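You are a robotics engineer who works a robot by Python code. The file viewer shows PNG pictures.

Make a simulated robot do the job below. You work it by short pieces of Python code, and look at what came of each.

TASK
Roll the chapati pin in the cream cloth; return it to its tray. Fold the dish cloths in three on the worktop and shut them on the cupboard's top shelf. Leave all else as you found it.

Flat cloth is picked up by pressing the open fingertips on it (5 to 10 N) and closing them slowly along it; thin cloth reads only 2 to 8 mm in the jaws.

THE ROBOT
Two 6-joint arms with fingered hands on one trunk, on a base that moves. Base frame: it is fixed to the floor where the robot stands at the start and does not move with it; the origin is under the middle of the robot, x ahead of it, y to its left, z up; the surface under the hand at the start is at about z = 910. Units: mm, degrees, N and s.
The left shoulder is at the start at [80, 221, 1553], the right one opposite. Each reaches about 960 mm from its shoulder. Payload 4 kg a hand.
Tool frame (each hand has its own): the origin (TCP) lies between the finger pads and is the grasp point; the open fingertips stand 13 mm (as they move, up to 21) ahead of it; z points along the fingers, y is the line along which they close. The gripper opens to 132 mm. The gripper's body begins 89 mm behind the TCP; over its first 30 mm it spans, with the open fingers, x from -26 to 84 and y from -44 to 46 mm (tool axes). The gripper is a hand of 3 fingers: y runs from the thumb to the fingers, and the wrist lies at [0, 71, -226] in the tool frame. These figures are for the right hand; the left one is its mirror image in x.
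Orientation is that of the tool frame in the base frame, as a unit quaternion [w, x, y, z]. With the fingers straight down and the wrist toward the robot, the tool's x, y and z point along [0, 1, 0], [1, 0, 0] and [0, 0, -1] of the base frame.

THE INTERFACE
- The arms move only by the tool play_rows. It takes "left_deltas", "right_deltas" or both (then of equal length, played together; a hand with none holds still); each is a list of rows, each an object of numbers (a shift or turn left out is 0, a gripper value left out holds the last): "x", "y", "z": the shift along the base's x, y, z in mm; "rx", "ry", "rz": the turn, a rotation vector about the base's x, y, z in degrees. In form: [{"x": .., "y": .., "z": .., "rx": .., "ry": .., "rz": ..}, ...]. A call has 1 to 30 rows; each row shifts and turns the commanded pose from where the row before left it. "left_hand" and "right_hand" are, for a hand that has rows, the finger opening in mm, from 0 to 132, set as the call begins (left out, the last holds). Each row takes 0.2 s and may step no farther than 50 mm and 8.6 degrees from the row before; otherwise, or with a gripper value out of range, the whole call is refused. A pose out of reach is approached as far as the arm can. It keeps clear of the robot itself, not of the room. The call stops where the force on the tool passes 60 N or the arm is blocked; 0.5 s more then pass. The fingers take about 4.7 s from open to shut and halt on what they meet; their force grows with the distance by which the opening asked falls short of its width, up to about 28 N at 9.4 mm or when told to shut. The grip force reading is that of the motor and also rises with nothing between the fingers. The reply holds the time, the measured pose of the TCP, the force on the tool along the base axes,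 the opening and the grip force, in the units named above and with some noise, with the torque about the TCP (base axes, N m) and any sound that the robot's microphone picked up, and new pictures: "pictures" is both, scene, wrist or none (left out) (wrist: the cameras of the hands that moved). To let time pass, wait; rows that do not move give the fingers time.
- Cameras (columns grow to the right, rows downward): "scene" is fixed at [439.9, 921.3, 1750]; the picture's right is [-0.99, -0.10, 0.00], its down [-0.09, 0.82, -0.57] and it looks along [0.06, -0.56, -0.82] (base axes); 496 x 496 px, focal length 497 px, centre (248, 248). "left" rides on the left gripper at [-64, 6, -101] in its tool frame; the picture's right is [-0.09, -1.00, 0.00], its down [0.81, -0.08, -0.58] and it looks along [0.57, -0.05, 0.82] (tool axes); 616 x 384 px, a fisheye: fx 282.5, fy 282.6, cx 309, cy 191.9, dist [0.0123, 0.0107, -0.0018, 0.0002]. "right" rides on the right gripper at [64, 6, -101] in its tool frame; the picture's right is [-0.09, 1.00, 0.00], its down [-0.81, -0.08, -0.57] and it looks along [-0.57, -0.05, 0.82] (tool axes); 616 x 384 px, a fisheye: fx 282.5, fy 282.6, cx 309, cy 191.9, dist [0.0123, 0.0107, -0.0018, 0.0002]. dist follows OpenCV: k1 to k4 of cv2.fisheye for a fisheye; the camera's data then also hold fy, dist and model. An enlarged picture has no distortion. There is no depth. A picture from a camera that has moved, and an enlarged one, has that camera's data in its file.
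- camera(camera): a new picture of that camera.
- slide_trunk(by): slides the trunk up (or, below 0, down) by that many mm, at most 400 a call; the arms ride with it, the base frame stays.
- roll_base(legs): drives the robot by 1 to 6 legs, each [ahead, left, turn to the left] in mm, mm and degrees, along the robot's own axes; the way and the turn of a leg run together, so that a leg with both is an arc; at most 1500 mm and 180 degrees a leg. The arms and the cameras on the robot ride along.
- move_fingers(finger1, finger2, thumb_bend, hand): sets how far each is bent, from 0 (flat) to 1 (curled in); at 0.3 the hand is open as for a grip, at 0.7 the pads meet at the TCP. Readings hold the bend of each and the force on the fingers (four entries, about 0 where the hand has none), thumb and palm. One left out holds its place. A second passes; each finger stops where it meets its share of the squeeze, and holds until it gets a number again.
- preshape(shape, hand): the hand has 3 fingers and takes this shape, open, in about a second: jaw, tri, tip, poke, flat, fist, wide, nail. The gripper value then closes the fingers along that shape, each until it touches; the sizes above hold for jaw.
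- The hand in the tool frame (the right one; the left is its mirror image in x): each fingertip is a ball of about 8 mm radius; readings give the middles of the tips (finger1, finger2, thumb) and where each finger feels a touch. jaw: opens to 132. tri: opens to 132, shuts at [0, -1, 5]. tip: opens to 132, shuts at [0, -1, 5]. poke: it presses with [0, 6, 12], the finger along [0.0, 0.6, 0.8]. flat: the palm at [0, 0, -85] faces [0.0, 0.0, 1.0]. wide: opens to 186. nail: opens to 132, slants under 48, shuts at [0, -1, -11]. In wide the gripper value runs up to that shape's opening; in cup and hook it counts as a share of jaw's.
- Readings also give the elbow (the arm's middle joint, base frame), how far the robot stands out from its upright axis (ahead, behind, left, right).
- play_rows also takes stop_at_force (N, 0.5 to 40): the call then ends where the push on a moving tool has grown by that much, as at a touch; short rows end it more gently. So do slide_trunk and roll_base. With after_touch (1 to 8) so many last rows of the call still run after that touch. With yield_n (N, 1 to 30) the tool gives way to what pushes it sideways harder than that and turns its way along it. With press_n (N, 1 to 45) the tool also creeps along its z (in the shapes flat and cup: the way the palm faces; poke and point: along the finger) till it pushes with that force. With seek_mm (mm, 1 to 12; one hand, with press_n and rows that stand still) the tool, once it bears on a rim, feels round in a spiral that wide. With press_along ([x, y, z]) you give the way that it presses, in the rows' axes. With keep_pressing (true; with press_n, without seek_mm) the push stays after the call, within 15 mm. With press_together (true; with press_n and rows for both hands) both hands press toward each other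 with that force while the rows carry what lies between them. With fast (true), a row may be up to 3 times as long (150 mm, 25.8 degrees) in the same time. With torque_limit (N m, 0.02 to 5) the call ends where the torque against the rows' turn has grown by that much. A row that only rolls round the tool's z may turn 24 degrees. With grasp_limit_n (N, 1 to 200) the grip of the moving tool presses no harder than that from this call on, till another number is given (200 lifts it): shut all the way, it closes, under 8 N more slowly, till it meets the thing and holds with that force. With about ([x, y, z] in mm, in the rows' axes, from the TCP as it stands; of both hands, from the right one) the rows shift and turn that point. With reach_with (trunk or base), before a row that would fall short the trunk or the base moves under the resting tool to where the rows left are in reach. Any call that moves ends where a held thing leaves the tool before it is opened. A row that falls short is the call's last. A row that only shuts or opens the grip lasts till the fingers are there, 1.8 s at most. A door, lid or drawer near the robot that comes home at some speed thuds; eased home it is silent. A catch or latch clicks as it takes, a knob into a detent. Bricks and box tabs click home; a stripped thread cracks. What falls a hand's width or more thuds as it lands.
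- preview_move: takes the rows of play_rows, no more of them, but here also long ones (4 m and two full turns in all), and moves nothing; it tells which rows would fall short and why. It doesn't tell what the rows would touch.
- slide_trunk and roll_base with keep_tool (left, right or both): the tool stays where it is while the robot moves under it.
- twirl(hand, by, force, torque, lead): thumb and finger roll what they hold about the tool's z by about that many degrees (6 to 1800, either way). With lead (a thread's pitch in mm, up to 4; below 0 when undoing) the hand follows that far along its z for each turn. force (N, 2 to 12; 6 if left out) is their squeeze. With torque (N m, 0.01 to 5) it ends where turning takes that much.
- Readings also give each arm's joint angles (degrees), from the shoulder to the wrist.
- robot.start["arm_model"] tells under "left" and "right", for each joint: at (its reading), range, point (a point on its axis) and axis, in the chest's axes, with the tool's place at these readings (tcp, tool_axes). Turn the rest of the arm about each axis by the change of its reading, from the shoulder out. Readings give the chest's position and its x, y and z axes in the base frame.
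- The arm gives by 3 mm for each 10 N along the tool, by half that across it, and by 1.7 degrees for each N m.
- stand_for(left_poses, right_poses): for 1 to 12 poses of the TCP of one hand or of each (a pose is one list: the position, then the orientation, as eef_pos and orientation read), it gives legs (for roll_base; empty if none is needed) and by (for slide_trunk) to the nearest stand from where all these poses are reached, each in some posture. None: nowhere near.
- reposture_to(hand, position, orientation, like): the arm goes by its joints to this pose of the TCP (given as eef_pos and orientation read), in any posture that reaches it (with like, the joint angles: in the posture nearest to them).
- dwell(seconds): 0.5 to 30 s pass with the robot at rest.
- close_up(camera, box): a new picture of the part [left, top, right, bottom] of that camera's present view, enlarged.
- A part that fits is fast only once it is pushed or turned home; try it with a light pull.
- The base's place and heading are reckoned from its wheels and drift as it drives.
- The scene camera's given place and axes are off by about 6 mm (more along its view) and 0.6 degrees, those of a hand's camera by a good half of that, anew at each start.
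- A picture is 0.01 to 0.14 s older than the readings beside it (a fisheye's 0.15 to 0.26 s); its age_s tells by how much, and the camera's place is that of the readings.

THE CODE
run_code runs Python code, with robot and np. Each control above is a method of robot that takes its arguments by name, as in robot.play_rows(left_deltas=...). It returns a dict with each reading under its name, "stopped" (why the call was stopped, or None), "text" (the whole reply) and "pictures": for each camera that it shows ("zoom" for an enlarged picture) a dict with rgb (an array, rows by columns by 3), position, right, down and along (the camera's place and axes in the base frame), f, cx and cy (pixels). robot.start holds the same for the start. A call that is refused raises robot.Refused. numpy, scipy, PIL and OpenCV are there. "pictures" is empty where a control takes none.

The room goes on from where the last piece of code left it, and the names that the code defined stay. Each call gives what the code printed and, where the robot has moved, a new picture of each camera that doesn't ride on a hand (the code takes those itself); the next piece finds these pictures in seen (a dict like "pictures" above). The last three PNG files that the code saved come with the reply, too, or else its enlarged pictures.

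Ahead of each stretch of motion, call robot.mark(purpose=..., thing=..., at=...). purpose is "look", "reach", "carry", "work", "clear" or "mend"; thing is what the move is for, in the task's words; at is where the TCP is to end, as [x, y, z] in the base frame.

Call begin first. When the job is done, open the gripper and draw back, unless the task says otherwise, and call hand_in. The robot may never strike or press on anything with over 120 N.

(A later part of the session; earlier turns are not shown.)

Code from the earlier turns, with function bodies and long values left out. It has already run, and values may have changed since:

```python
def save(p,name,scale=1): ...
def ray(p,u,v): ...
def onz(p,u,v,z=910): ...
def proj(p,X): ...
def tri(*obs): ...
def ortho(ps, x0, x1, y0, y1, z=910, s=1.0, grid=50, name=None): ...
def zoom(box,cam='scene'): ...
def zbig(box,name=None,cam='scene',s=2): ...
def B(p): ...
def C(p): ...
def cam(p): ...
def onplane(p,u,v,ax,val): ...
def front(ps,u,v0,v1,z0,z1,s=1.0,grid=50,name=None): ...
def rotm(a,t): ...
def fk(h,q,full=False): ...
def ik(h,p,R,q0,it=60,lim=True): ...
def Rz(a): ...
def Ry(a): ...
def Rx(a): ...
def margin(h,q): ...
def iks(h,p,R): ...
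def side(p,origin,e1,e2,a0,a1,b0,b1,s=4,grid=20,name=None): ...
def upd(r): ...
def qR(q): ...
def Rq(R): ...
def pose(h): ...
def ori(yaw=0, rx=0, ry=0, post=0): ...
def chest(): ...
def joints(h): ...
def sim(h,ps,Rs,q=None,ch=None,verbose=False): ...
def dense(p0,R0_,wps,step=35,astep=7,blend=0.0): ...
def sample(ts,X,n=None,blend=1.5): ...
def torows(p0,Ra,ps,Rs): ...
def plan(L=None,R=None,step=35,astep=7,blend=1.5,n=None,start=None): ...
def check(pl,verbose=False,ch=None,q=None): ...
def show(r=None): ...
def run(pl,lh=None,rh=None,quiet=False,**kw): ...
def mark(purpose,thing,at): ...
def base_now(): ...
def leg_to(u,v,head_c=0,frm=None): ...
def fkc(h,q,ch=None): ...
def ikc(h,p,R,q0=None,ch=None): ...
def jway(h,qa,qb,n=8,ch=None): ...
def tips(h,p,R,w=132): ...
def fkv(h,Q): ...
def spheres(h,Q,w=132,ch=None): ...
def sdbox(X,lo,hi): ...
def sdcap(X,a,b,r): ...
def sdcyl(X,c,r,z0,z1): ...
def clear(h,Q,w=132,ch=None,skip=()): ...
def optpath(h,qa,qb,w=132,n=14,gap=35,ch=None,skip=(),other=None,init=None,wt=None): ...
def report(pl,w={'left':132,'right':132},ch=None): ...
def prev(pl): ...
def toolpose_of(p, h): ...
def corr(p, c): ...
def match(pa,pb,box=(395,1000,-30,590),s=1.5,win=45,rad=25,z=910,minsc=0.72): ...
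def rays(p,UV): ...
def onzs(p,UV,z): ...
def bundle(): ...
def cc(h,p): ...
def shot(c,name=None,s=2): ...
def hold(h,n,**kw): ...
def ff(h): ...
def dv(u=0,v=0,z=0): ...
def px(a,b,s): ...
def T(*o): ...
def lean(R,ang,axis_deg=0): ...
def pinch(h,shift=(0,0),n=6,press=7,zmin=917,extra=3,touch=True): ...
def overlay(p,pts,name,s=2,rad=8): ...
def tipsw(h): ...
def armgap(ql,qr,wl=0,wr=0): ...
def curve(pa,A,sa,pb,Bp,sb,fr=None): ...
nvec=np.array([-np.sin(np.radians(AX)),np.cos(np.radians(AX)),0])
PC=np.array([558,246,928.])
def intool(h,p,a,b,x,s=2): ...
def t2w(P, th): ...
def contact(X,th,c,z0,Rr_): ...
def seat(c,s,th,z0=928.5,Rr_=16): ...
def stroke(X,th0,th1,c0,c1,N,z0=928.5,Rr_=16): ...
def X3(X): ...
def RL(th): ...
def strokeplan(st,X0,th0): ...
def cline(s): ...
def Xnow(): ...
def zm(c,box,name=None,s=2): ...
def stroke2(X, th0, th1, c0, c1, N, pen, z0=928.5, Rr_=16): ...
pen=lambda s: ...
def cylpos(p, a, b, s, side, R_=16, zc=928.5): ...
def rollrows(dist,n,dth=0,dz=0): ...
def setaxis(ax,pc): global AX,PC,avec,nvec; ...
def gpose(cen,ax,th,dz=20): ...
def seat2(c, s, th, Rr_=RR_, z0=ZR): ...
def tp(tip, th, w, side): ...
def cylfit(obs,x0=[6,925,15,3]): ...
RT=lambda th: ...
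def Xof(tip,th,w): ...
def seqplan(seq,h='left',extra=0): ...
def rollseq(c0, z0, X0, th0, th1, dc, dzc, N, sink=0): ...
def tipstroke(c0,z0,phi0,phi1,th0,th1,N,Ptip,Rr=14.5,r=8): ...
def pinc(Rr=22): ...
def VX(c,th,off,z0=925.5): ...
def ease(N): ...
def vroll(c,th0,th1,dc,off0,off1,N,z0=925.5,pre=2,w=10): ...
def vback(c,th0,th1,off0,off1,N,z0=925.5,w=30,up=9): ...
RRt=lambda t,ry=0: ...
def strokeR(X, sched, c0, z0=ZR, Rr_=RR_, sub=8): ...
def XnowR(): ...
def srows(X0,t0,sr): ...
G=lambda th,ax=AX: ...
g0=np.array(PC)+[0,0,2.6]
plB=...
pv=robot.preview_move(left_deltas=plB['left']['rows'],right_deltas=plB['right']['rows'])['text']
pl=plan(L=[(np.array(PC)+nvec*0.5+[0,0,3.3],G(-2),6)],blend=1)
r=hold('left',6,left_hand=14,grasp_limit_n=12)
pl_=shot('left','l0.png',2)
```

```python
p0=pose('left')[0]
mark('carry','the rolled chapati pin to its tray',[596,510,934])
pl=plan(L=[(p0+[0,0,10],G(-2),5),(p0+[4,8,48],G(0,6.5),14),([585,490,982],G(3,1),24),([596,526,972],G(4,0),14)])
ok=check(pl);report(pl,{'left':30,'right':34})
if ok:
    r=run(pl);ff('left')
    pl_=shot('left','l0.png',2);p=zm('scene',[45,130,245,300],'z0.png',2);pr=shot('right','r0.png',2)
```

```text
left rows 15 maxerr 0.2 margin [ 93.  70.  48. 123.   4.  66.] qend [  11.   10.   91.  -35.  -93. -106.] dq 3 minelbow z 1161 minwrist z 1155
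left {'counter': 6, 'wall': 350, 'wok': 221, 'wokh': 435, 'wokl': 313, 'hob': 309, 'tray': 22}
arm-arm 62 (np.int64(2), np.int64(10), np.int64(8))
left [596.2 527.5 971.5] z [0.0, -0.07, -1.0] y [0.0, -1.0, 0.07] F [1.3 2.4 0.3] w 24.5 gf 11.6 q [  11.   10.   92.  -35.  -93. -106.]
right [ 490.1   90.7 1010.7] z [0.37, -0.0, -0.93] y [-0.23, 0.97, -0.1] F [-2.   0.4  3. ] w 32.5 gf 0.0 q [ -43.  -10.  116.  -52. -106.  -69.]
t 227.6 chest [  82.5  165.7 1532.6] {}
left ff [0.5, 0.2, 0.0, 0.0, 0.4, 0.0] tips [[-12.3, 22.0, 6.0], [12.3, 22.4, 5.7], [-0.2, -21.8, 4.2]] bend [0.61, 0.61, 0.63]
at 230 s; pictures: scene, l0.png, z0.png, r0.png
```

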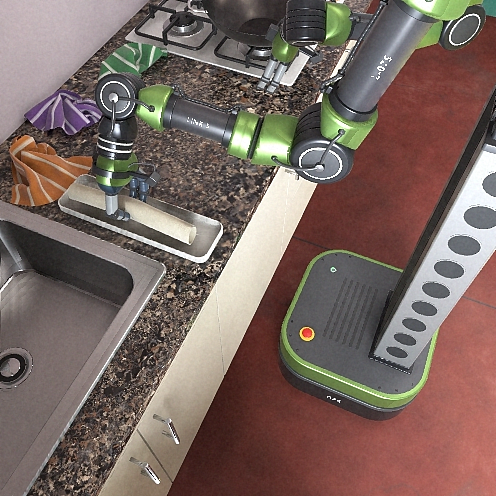

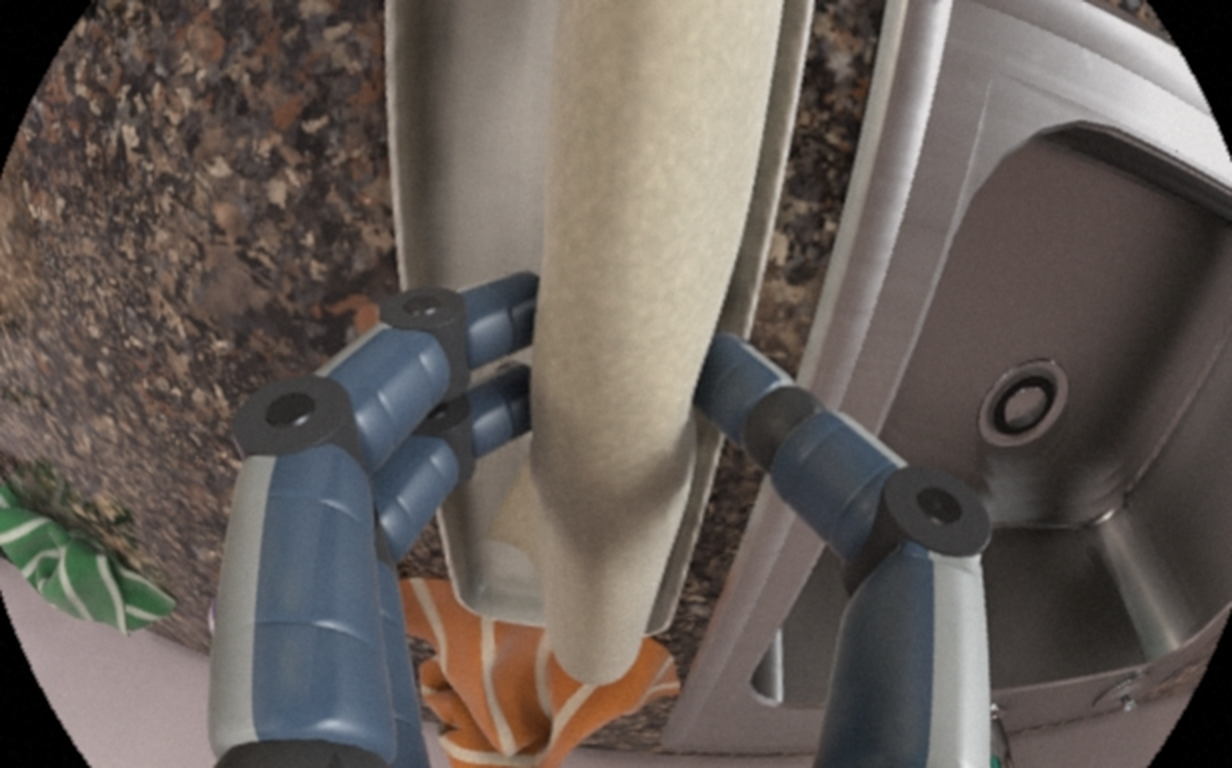

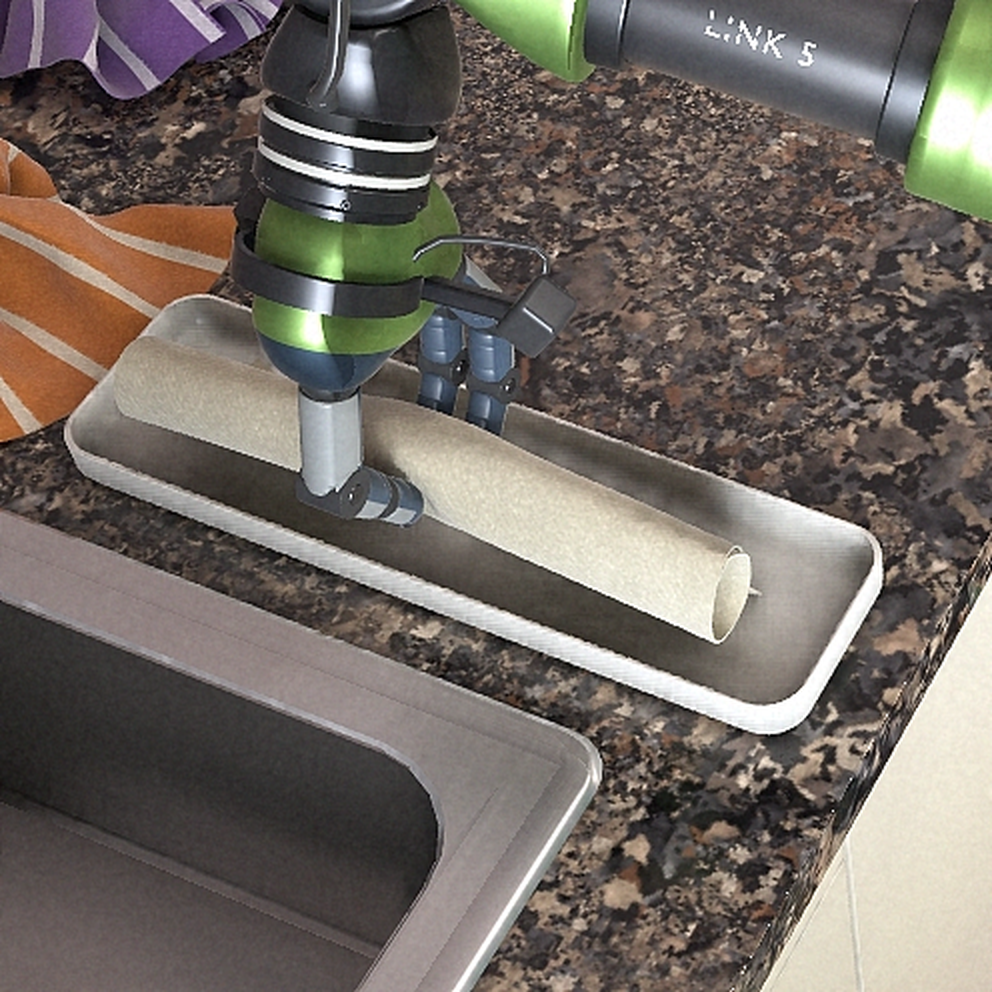

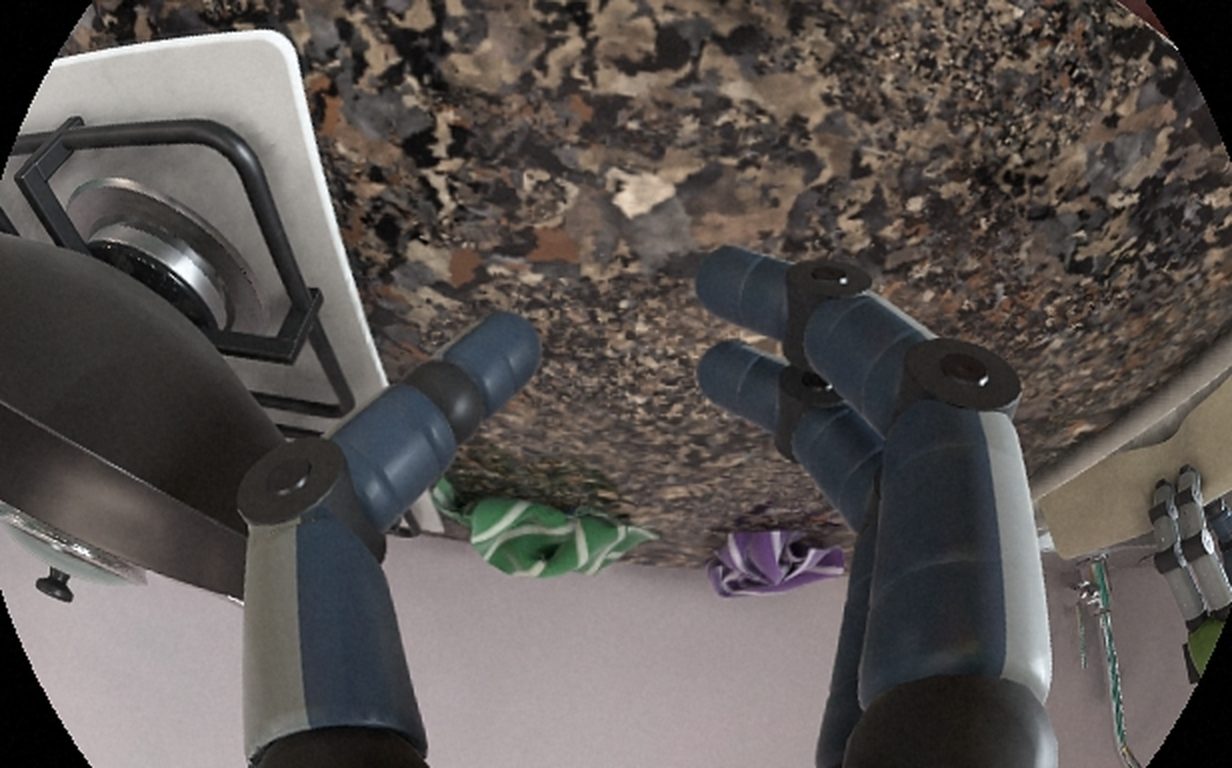

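```python
z1=zm('right',[500,170,616,286],'z1.png',1.4);z2=zm('left',[200,180,380,360],'z2.png',1.4)
print(intool('left',pl_,421,305,-22),intool('left',pl_,289,408,-22))
for a,b in [(388,20),(398,250),(455,598),(808,20),(752,330),(668,625),(550,625)]: print(onz(pl_,*px(a,b,2),935))
print(onz(pl_,*px(487,535,2),916))
```

```text
[-22.   36.8 -15.6] [-22.   46.9 -45.8]
[526.2 462.3 935. ]
[587.8 462.3 935. ]
[753.  462.7 935. ]
[519.4 559.8 935. ]
[601.1 561.3 935. ]
[752.3 560.3 935. ]
[763.9 507.  935. ]
[726.3 475.8 916. ]
at 231 s; pictures: z1.png, z2.png
```

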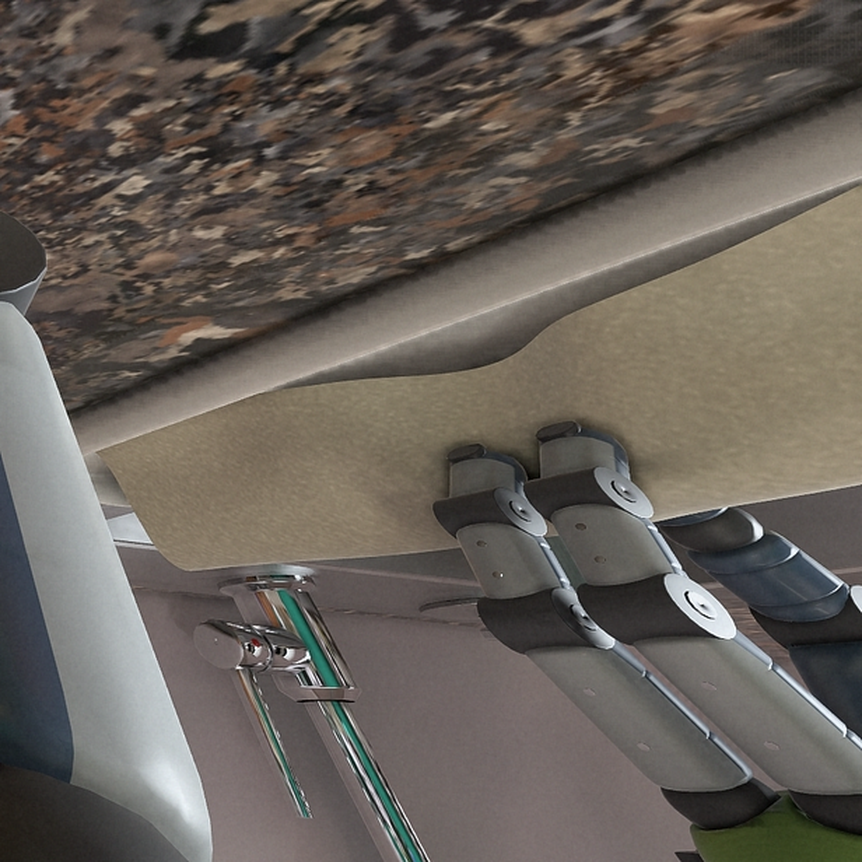

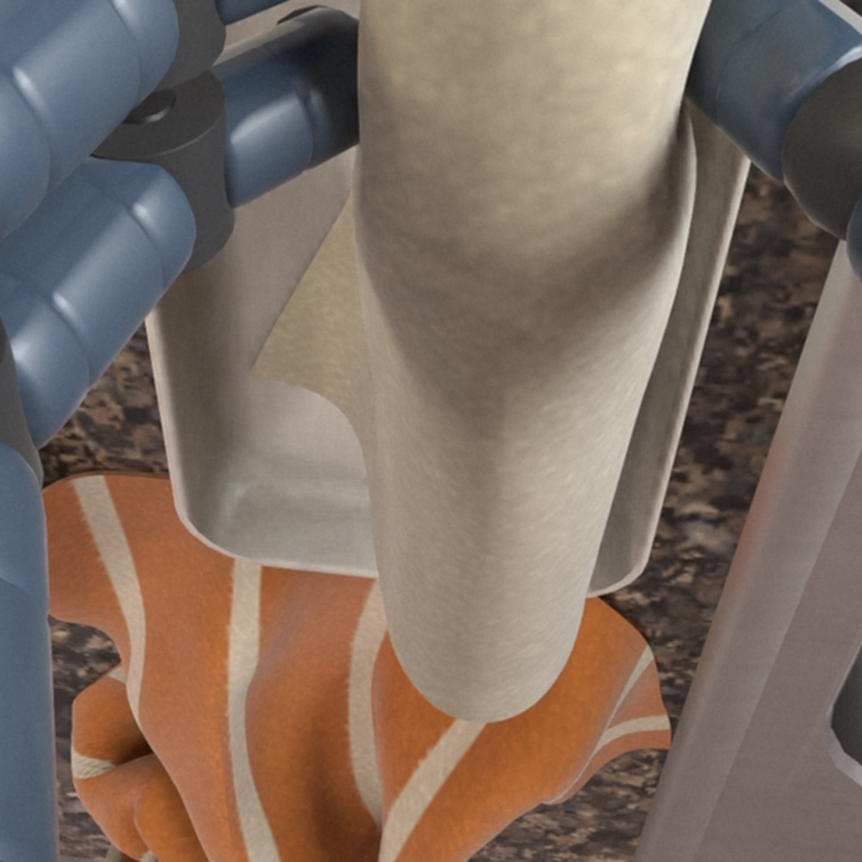

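```python
mark('carry','the rolled chapati pin to its tray',[596,511,934])
pl=plan(L=[([596,540,998],G(5,0),14),([596,552,1003],G(5,0),8),([596,546,990],G(6,0),9),([596,526,964],G(7,0),13),([596,513,947],G(8,0),9),([596,511,941],G(8,0),5)])
ok=check(pl);report(pl,{'left':30,'right':34})
if ok:
    r=run(pl)
    pl_=shot('left','l0.png',2);p=zm('scene',[45,130,245,300],'z0.png',2);z1=zm('right',[500,170,616,286],'z1.png',1.4)
```

```text
left rows 13 maxerr 0.2 margin [ 92.  76.  53. 129.  20.  61.] qend [  11.   10.   87.  -31.  -90. -103.] dq 2 minelbow z 1171 minwrist z 1174
left {'counter': 14, 'wall': 349, 'wok': 401, 'wokh': 565, 'wokl': 463, 'hob': 465, 'tray': -10}
arm-arm 130 (np.int64(12), np.int64(12), np.int64(8))
left [596.1 509.8 941.3] z [0.0, -0.14, -0.99] y [-0.0, -0.99, 0.14] F [1.9 2.7 0.8] w 24.5 gf 12.0 q [  11.    9.   88.  -31.  -90. -103.]
right [ 490.    90.6 1010.8] z [0.38, -0.0, -0.93] y [-0.23, 0.97, -0.1] F [-2.   0.9  3. ] w 32.5 gf 0.1 q [ -43.  -10.  116.  -52. -106.  -69.]
t 234.4 chest [  82.4  165.7 1532.6] {}
at 234 s; pictures: scene, l0.png, z0.png, z1.png
```

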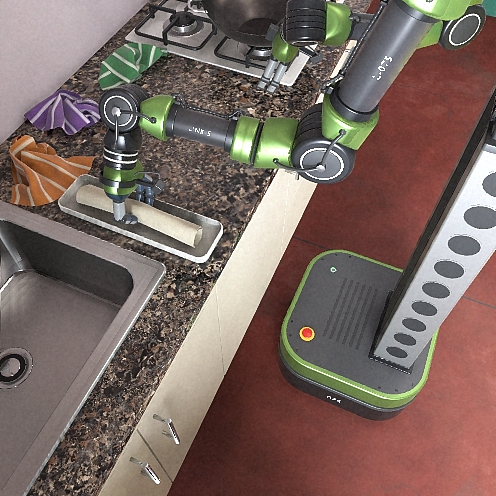

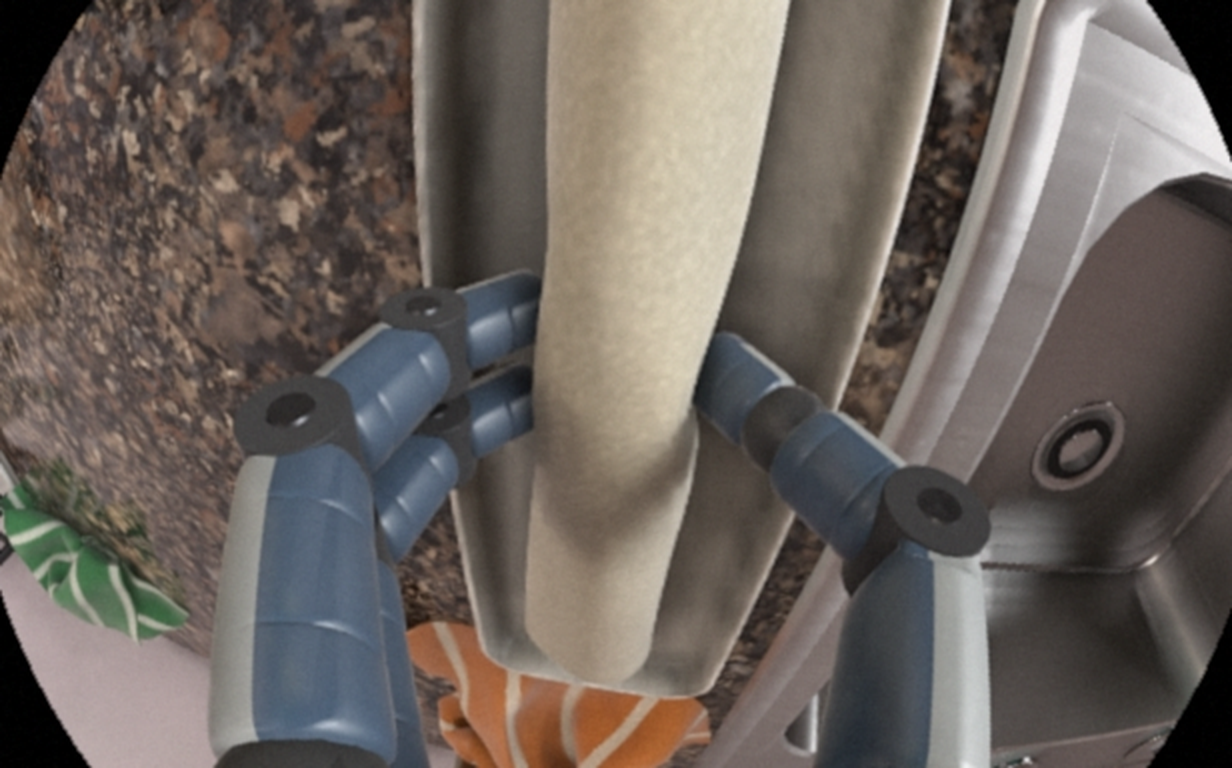

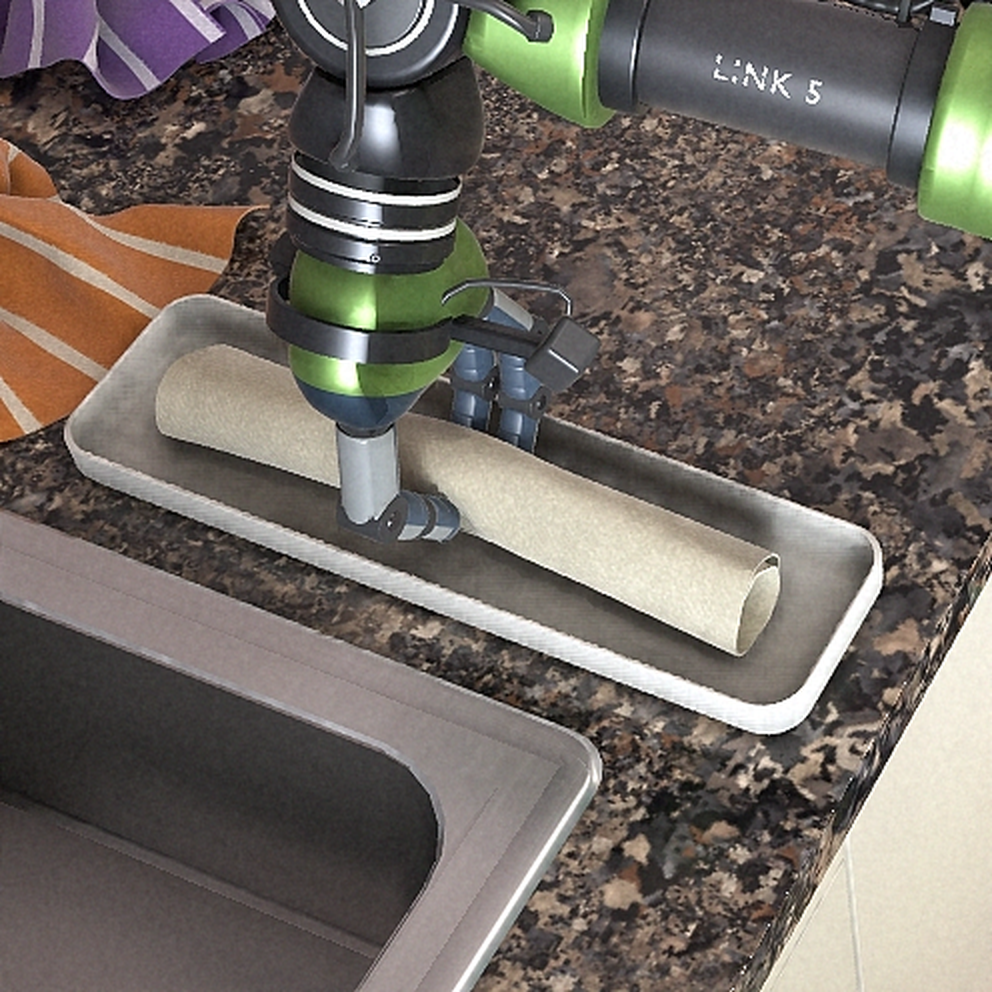

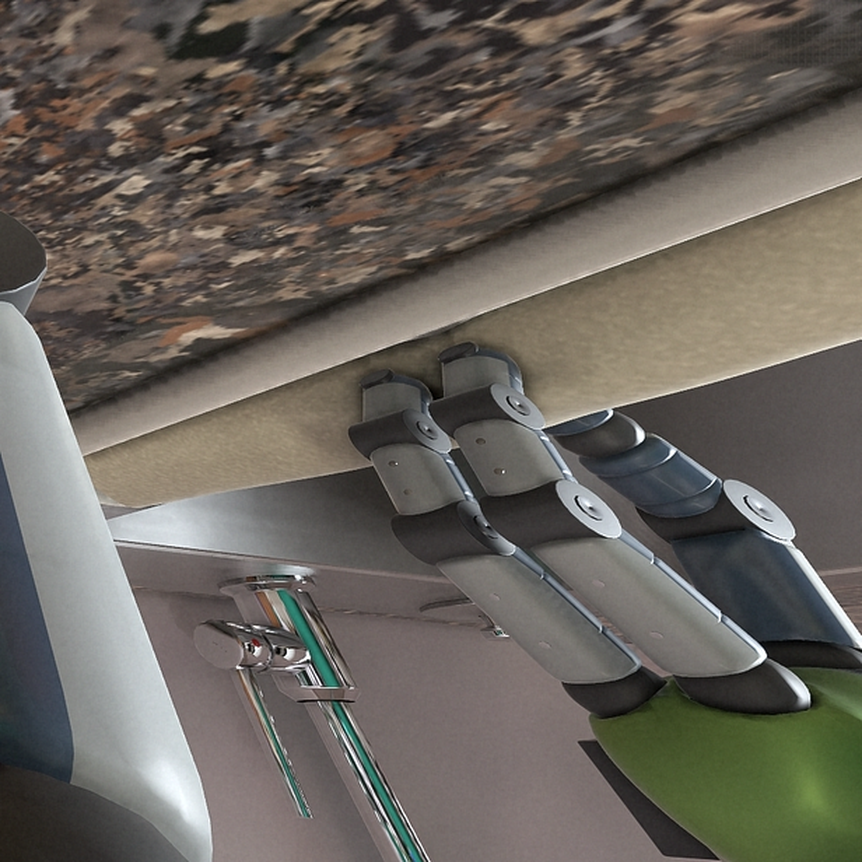

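```python
pl=plan(L=[([596,511,928],G(8,0),2.5)],blend=0.5);r=run(pl,stop_at_force=3)
if r['stopped'] or pose('left')[0][2]<934:
    mark('clear','the rolled chapati pin in its tray',[590,500,1040])
    r=upd(robot.play_rows(left_deltas=[{},dv(0,0,0.5),dv(0,0,1),dv(0,0,3),dv(0,0,10),dv(0,0,18),dv(0,0,14)],left_hand=50));show(r)
    pl_=shot('left','l0.png',2);p=zm('scene',[45,130,245,300],'z0.png',2)
```

```text
STOPPED stopped in row 6 (left hand): the force on the tool changed by as much as was asked; the commanded pose now lies on the row's line, as far along as the tool got
left [596.8 510.4 934.7] z [0.0, -0.14, -0.99] y [-0.0, -0.99, 0.14] F [-0.8 -0.4  1. ] w 24.5 gf 11.8 q [  11.   10.   87.  -31.  -89. -103.]
right [ 490.4   90.8 1010.6] z [0.37, -0.0, -0.93] y [-0.23, 0.97, -0.1] F [-2.3  0.8  3. ] w 32.5 gf 0.1 q [ -43.  -10.  116.  -52. -106.  -69.]
t 236.0 chest [  82.6  165.8 1532.6] {}
left [595.7 510.1 980.7] z [-0.0, -0.14, -0.99] y [0.0, -0.99, 0.14] F [-0.  -0.3 -0.6] w 51.2 gf 0.1 q [  11.   10.   94.  -31.  -96. -107.]
right [ 490.1   90.6 1010.7] z [0.37, -0.0, -0.93] y [-0.23, 0.97, -0.1] F [-2.4  1.   3.1] w 32.5 gf 0.2 q [ -43.  -10.  116.  -52. -106.  -69.]
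t 238.5 chest [  82.5  165.6 1532.6] {}
at 239 s; pictures: scene, l0.png, z0.png
```

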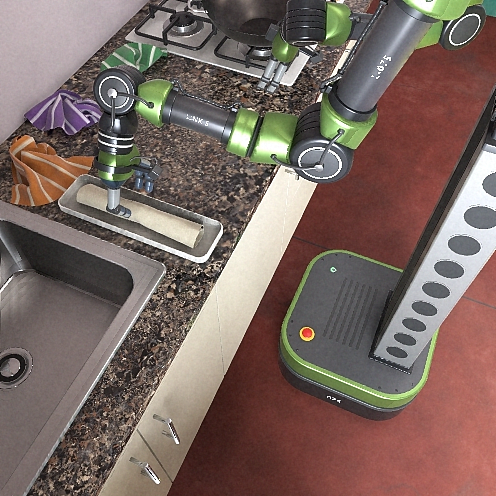

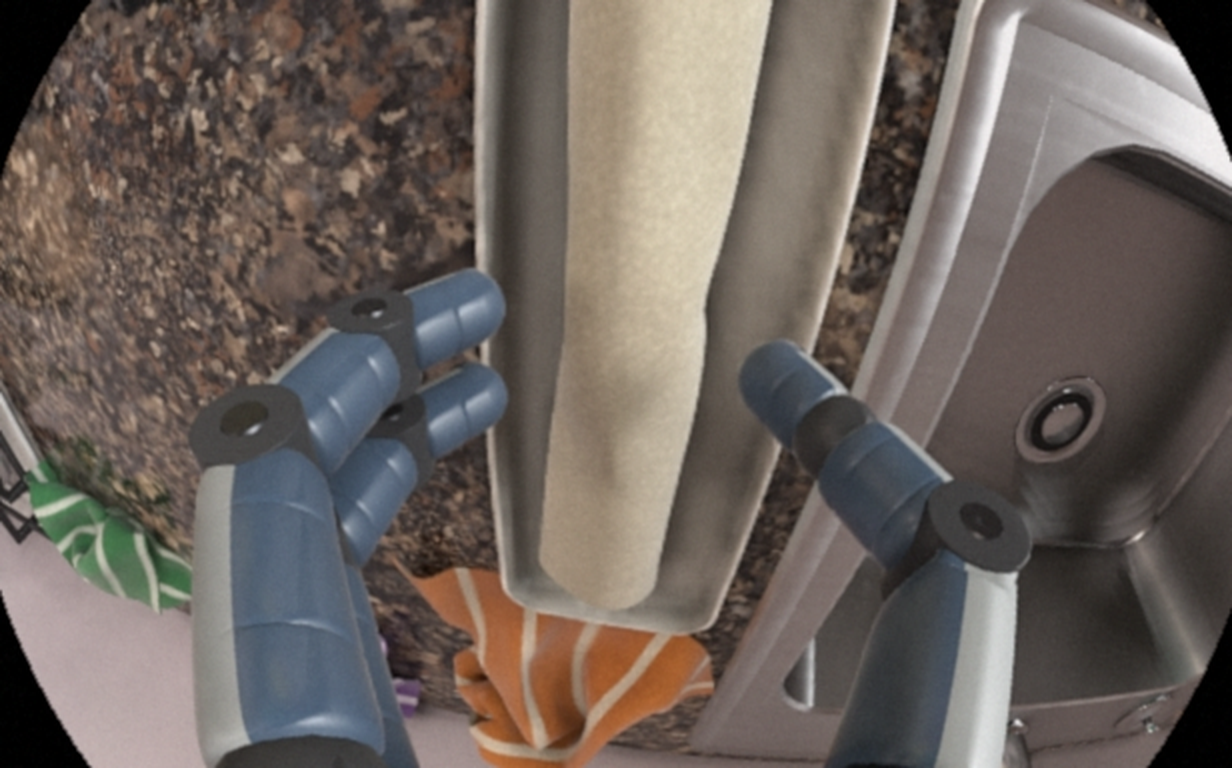

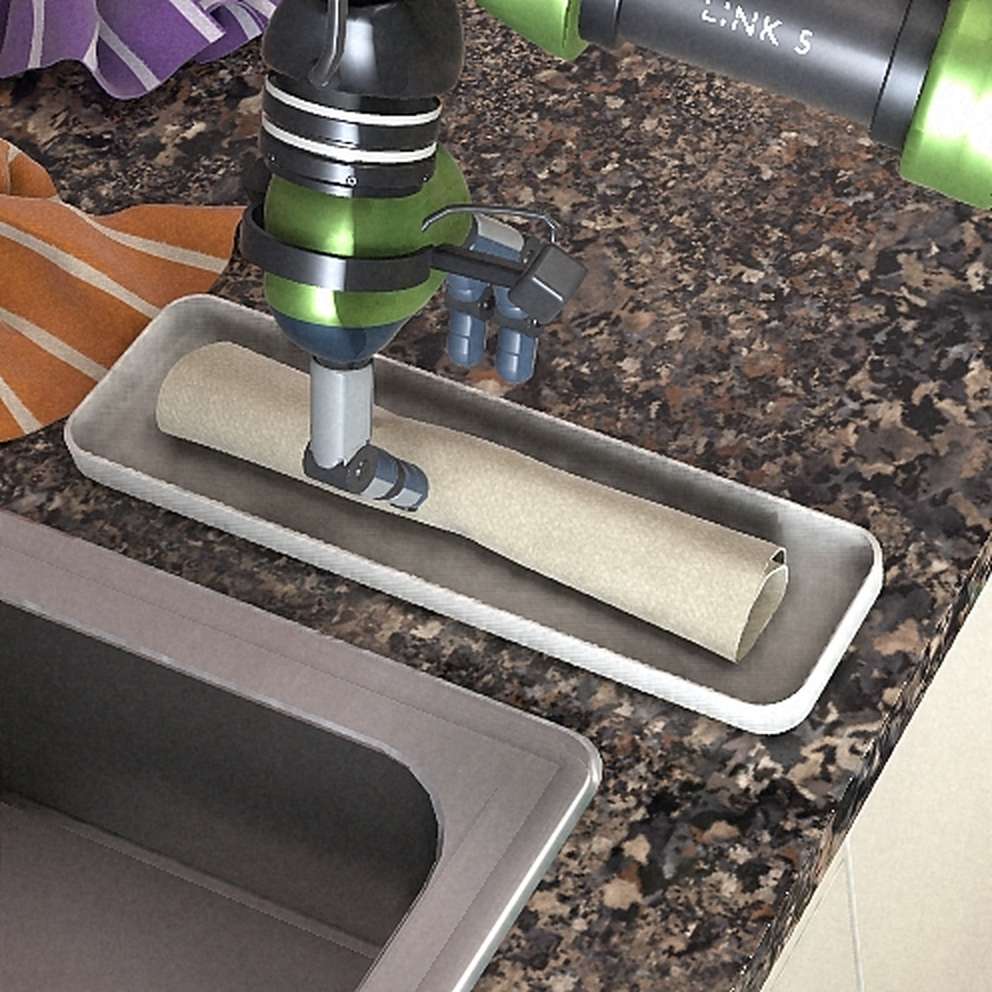

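```python
sO=zm('scene',[0,120,110,230],'sO.png',2);sP=zm('scene',[15,70,115,170],'sP.png',2);sG=zm('scene',[85,20,175,110],'sG.png',2)
```

```text
at 239 s; pictures: sO.png, sP.png, sG.png
```

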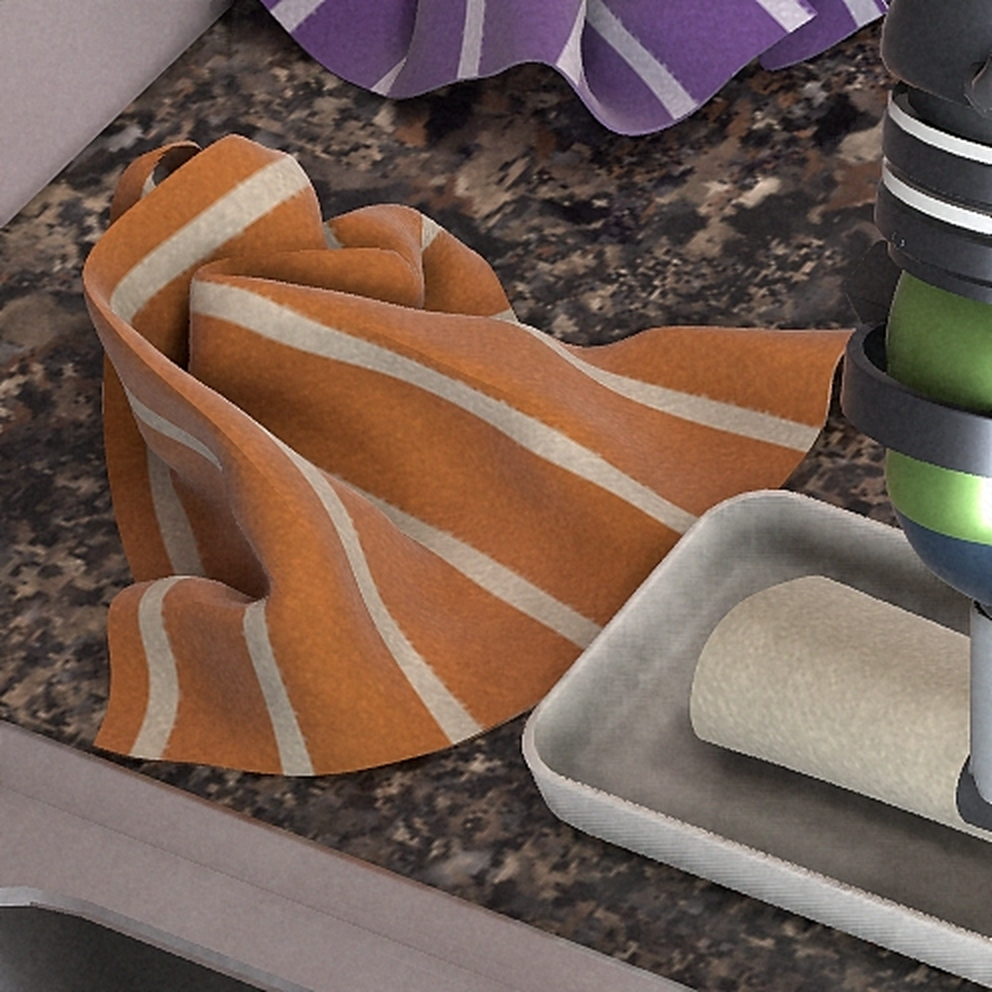

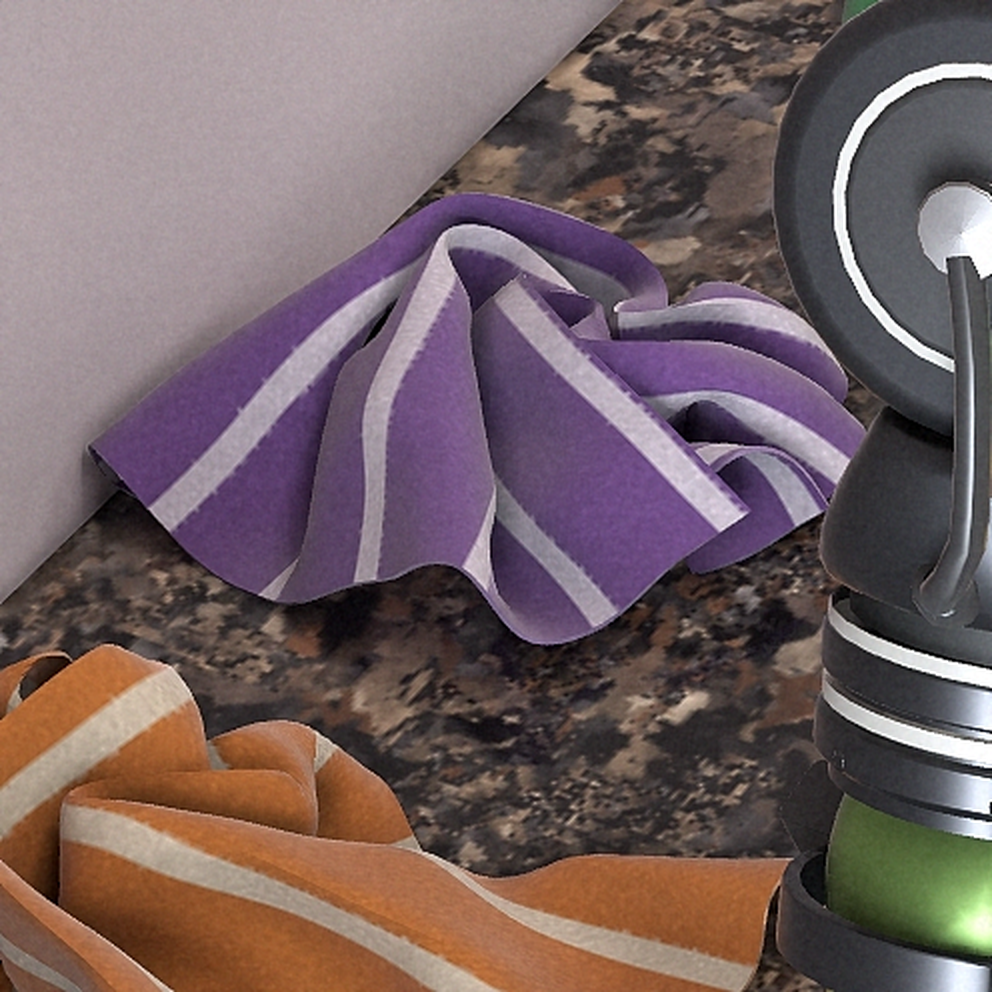

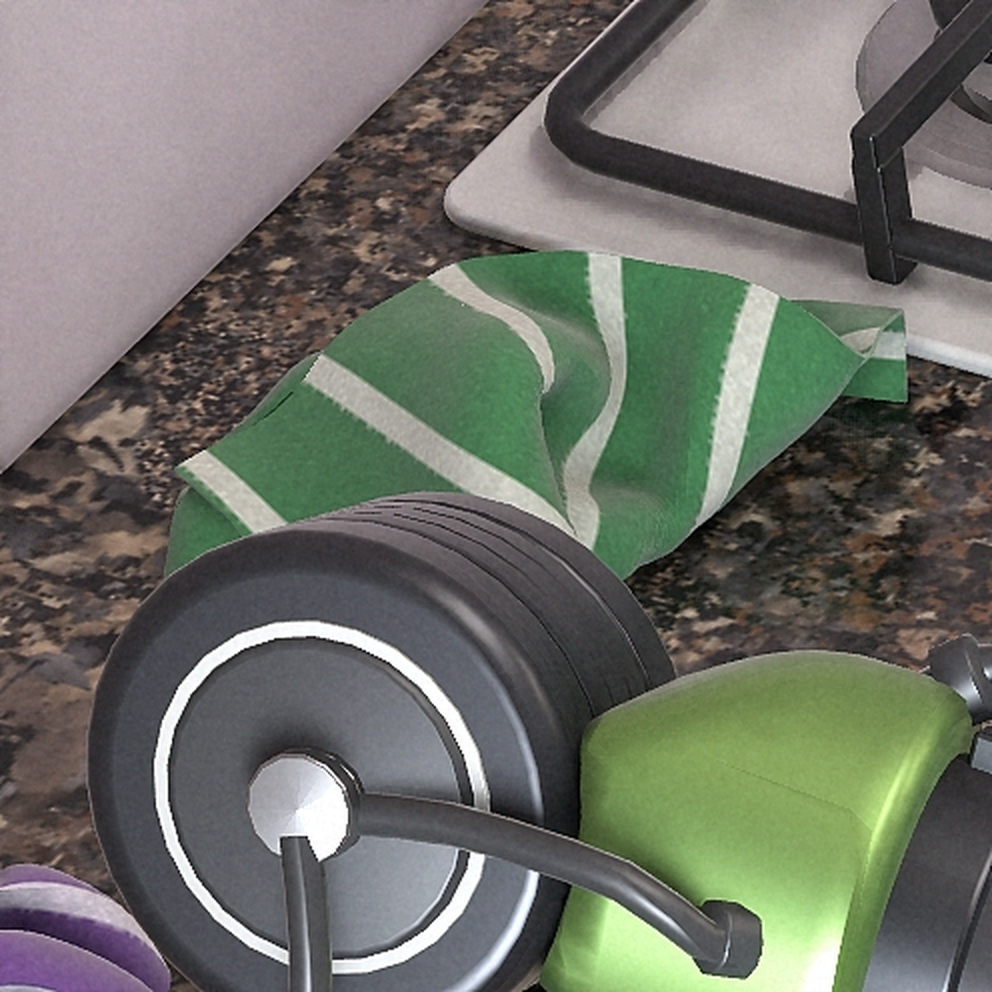

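```python
lO=zm('left',[190,260,370,384],'lO.png',1.6);rP=zm('right',[345,235,435,325],'rP.png',1.6);rG=zm('right',[210,210,335,320],'rG.png',1.6)
```

```text
at 239 s; pictures: lO.png, rP.png, rG.png
```

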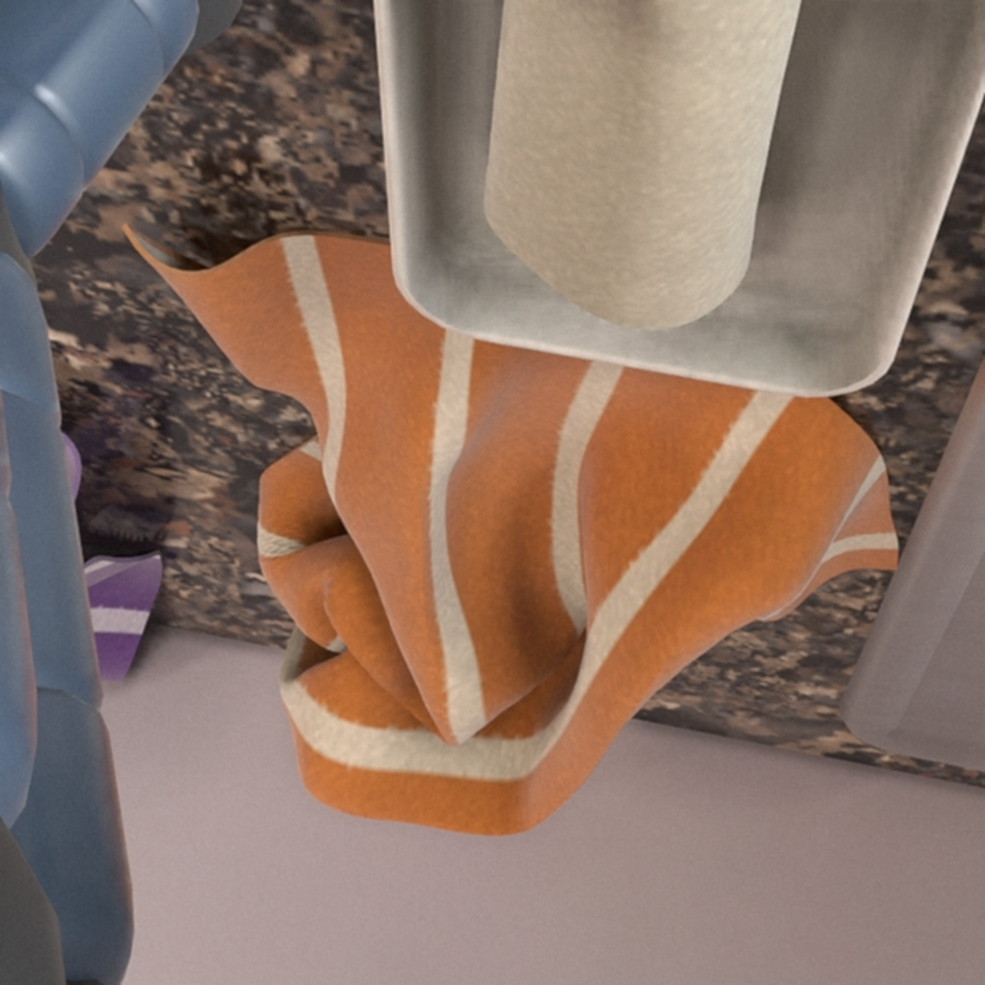

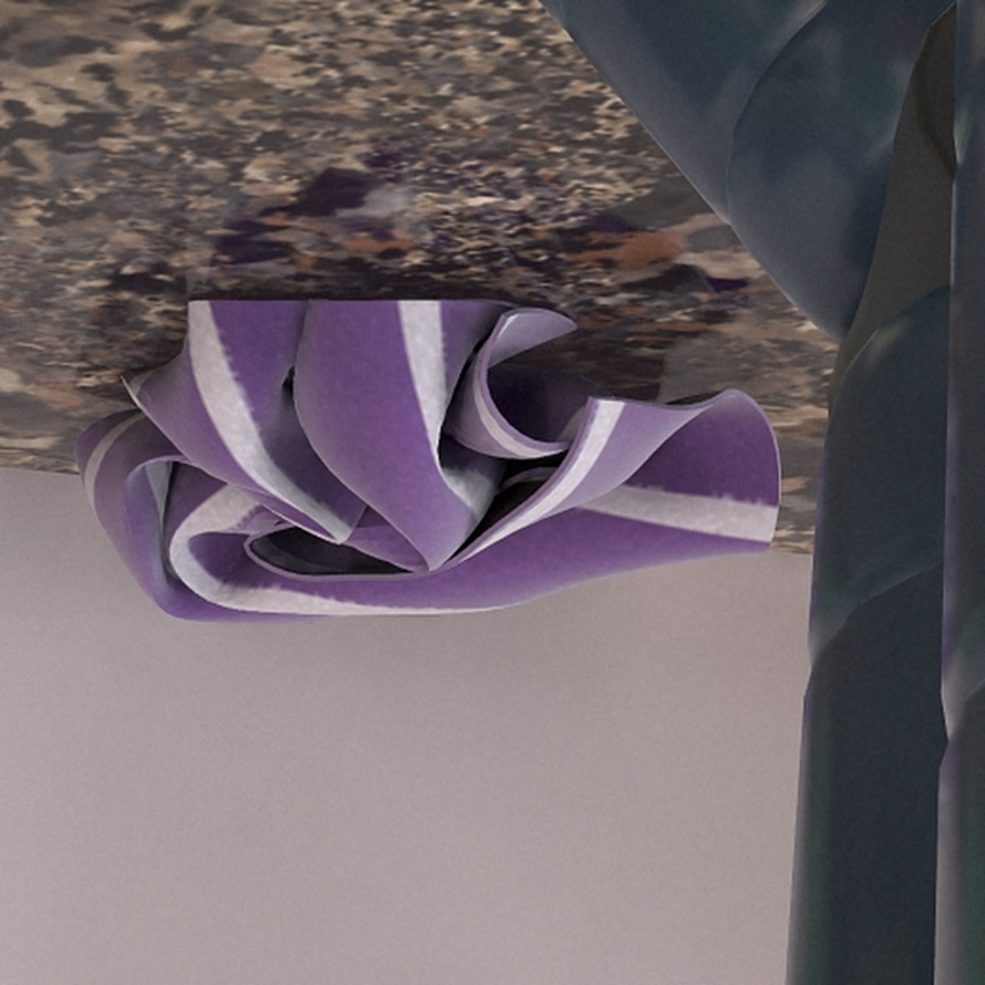

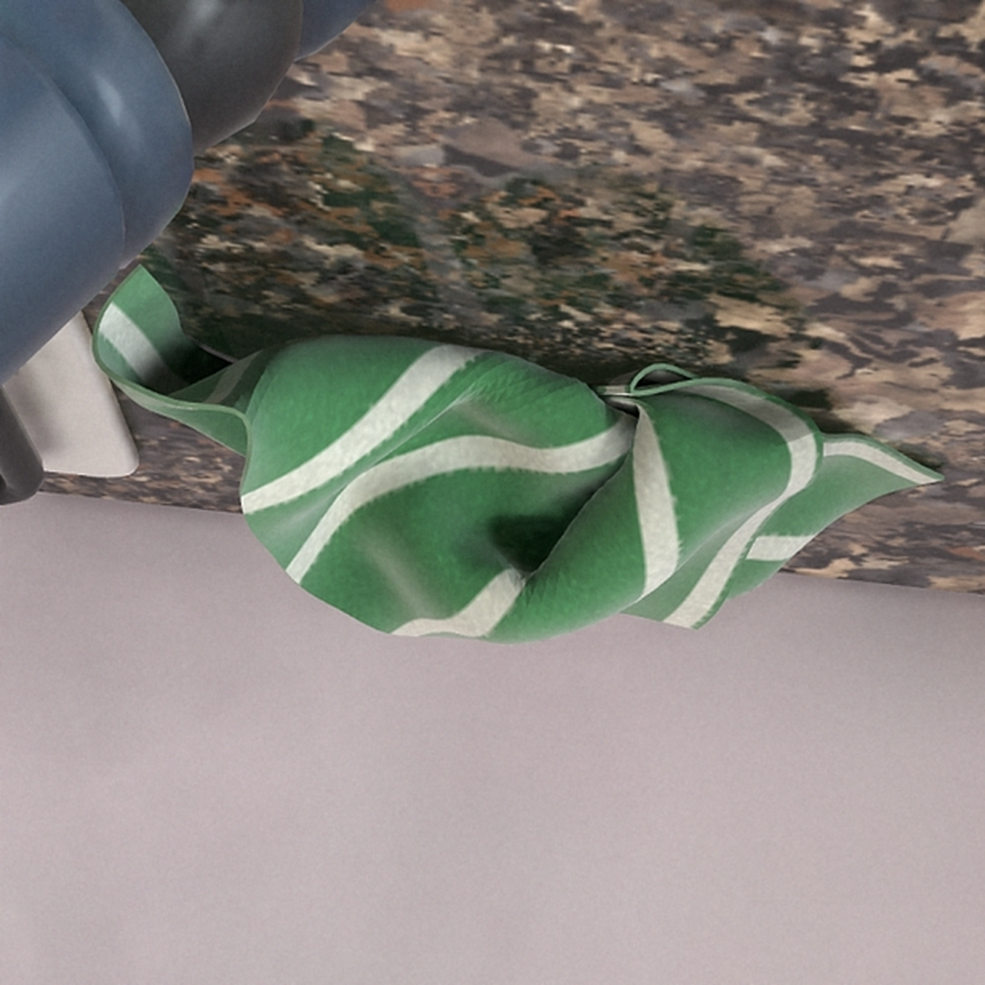

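```python
def TT(n,*o):
    X,e=T(*o);print(n,np.round(X,1),np.round(e,1));return X
print('orange')
oA=TT('A',(sO,858,329,2),(lO,124,226,1.6));oB=TT('B',(sO,95,746,2),(lO,896,570,1.6))
TT('s1',(sO,815,440,2),(lO,298,237,1.6));TT('s6',(sO,146,758,2),(lO,894,540,1.6));TT('s5',(sO,297,775,2),(lO,883,465,1.6));TT('peak',(sO,192,280,2),(lO,458,742,1.6))
TT('side',(sO,580,348,2),(lO,300,400,1.6))
print('purple')
pC=TT('C',(sP,748,512,2),(rP,590,397,1.6));pD=TT('D',(sP,88,446,2),(lO,122,680,1.6))
TT('s6',(sP,163,522,2),(lO,145,622,1.6));TT('peak',(sP,522,277,2),(rP,430,568,1.6));TT('E',(sP,692,572,2),(rP,577,325,1.6));TT('s',(sP,806,520,2),(rP,515,313,1.6))
TT('s2',(sP,605,621,2),(rP,715,400,1.6))
print('green')
gF=TT('F',(sG,176,469,2),(rG,697,628,1.6));gG=TT('G',(sG,906,401,2),(rG,141,265,1.6))
TT('s5',(sG,765,289,2),(rG,243,502,1.6));TT('s4',(sG,604,253,2),(rG,293,577,1.6));TT('s3',(sG,443,272,2),(rG,405,633,1.6));TT('s6',(sG,905,345,2),(rG,103,318,1.6))
print(onz(rG,*px(943,479,1.6),915))
```

```text
orange
A [788.1 390.7 911.7] [1.8 1.8]
B [870.1 587.2 916.5] [0.4 0.4]
s1 [768.3 436.2 920.4] [0.1 0.1]
s6 [858.1 584.4 915.1] [0.5 0.5]
s5 [821.  574.6 916.7] [0.6 0.6]
peak [904.3 482.8 961.5] [0. 0.]
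side [846.5 428.7 914.1] [0.9 0.9]
purple
C [846.6 315.7 933. ] [0.1 0.1]
D [1007.4  361.6  931.2] [0.5 0.5]
s6 [982.6 369.1 922.6] [0.2 0.2]
peak [908.8 302.3 960.5] [9.1 9.1]
E [863.3 323.3 913.7] [0.3 0.3]
s [843.7 301.  919.6] [0.1 0.1]
s2 [865.4 352.8 923.5] [1.2 1.2]
green
F [934.7 130.4 951.2] [0. 0.]
G [822.3  -9.2 914.6] [0.1 0.1]
s5 [837.5  21.2 959.2] [0.4 0.4]
s4 [875.5  30.9 964.3] [0.3 0.3]
s3 [903.6  57.  967.4] [0.1 0.1]
s6 [823.7 -14.4 926.9] [0. 0.]
[901.8 188.1 915. ]
at 239 s; pictures: none, as the robot has not moved
```

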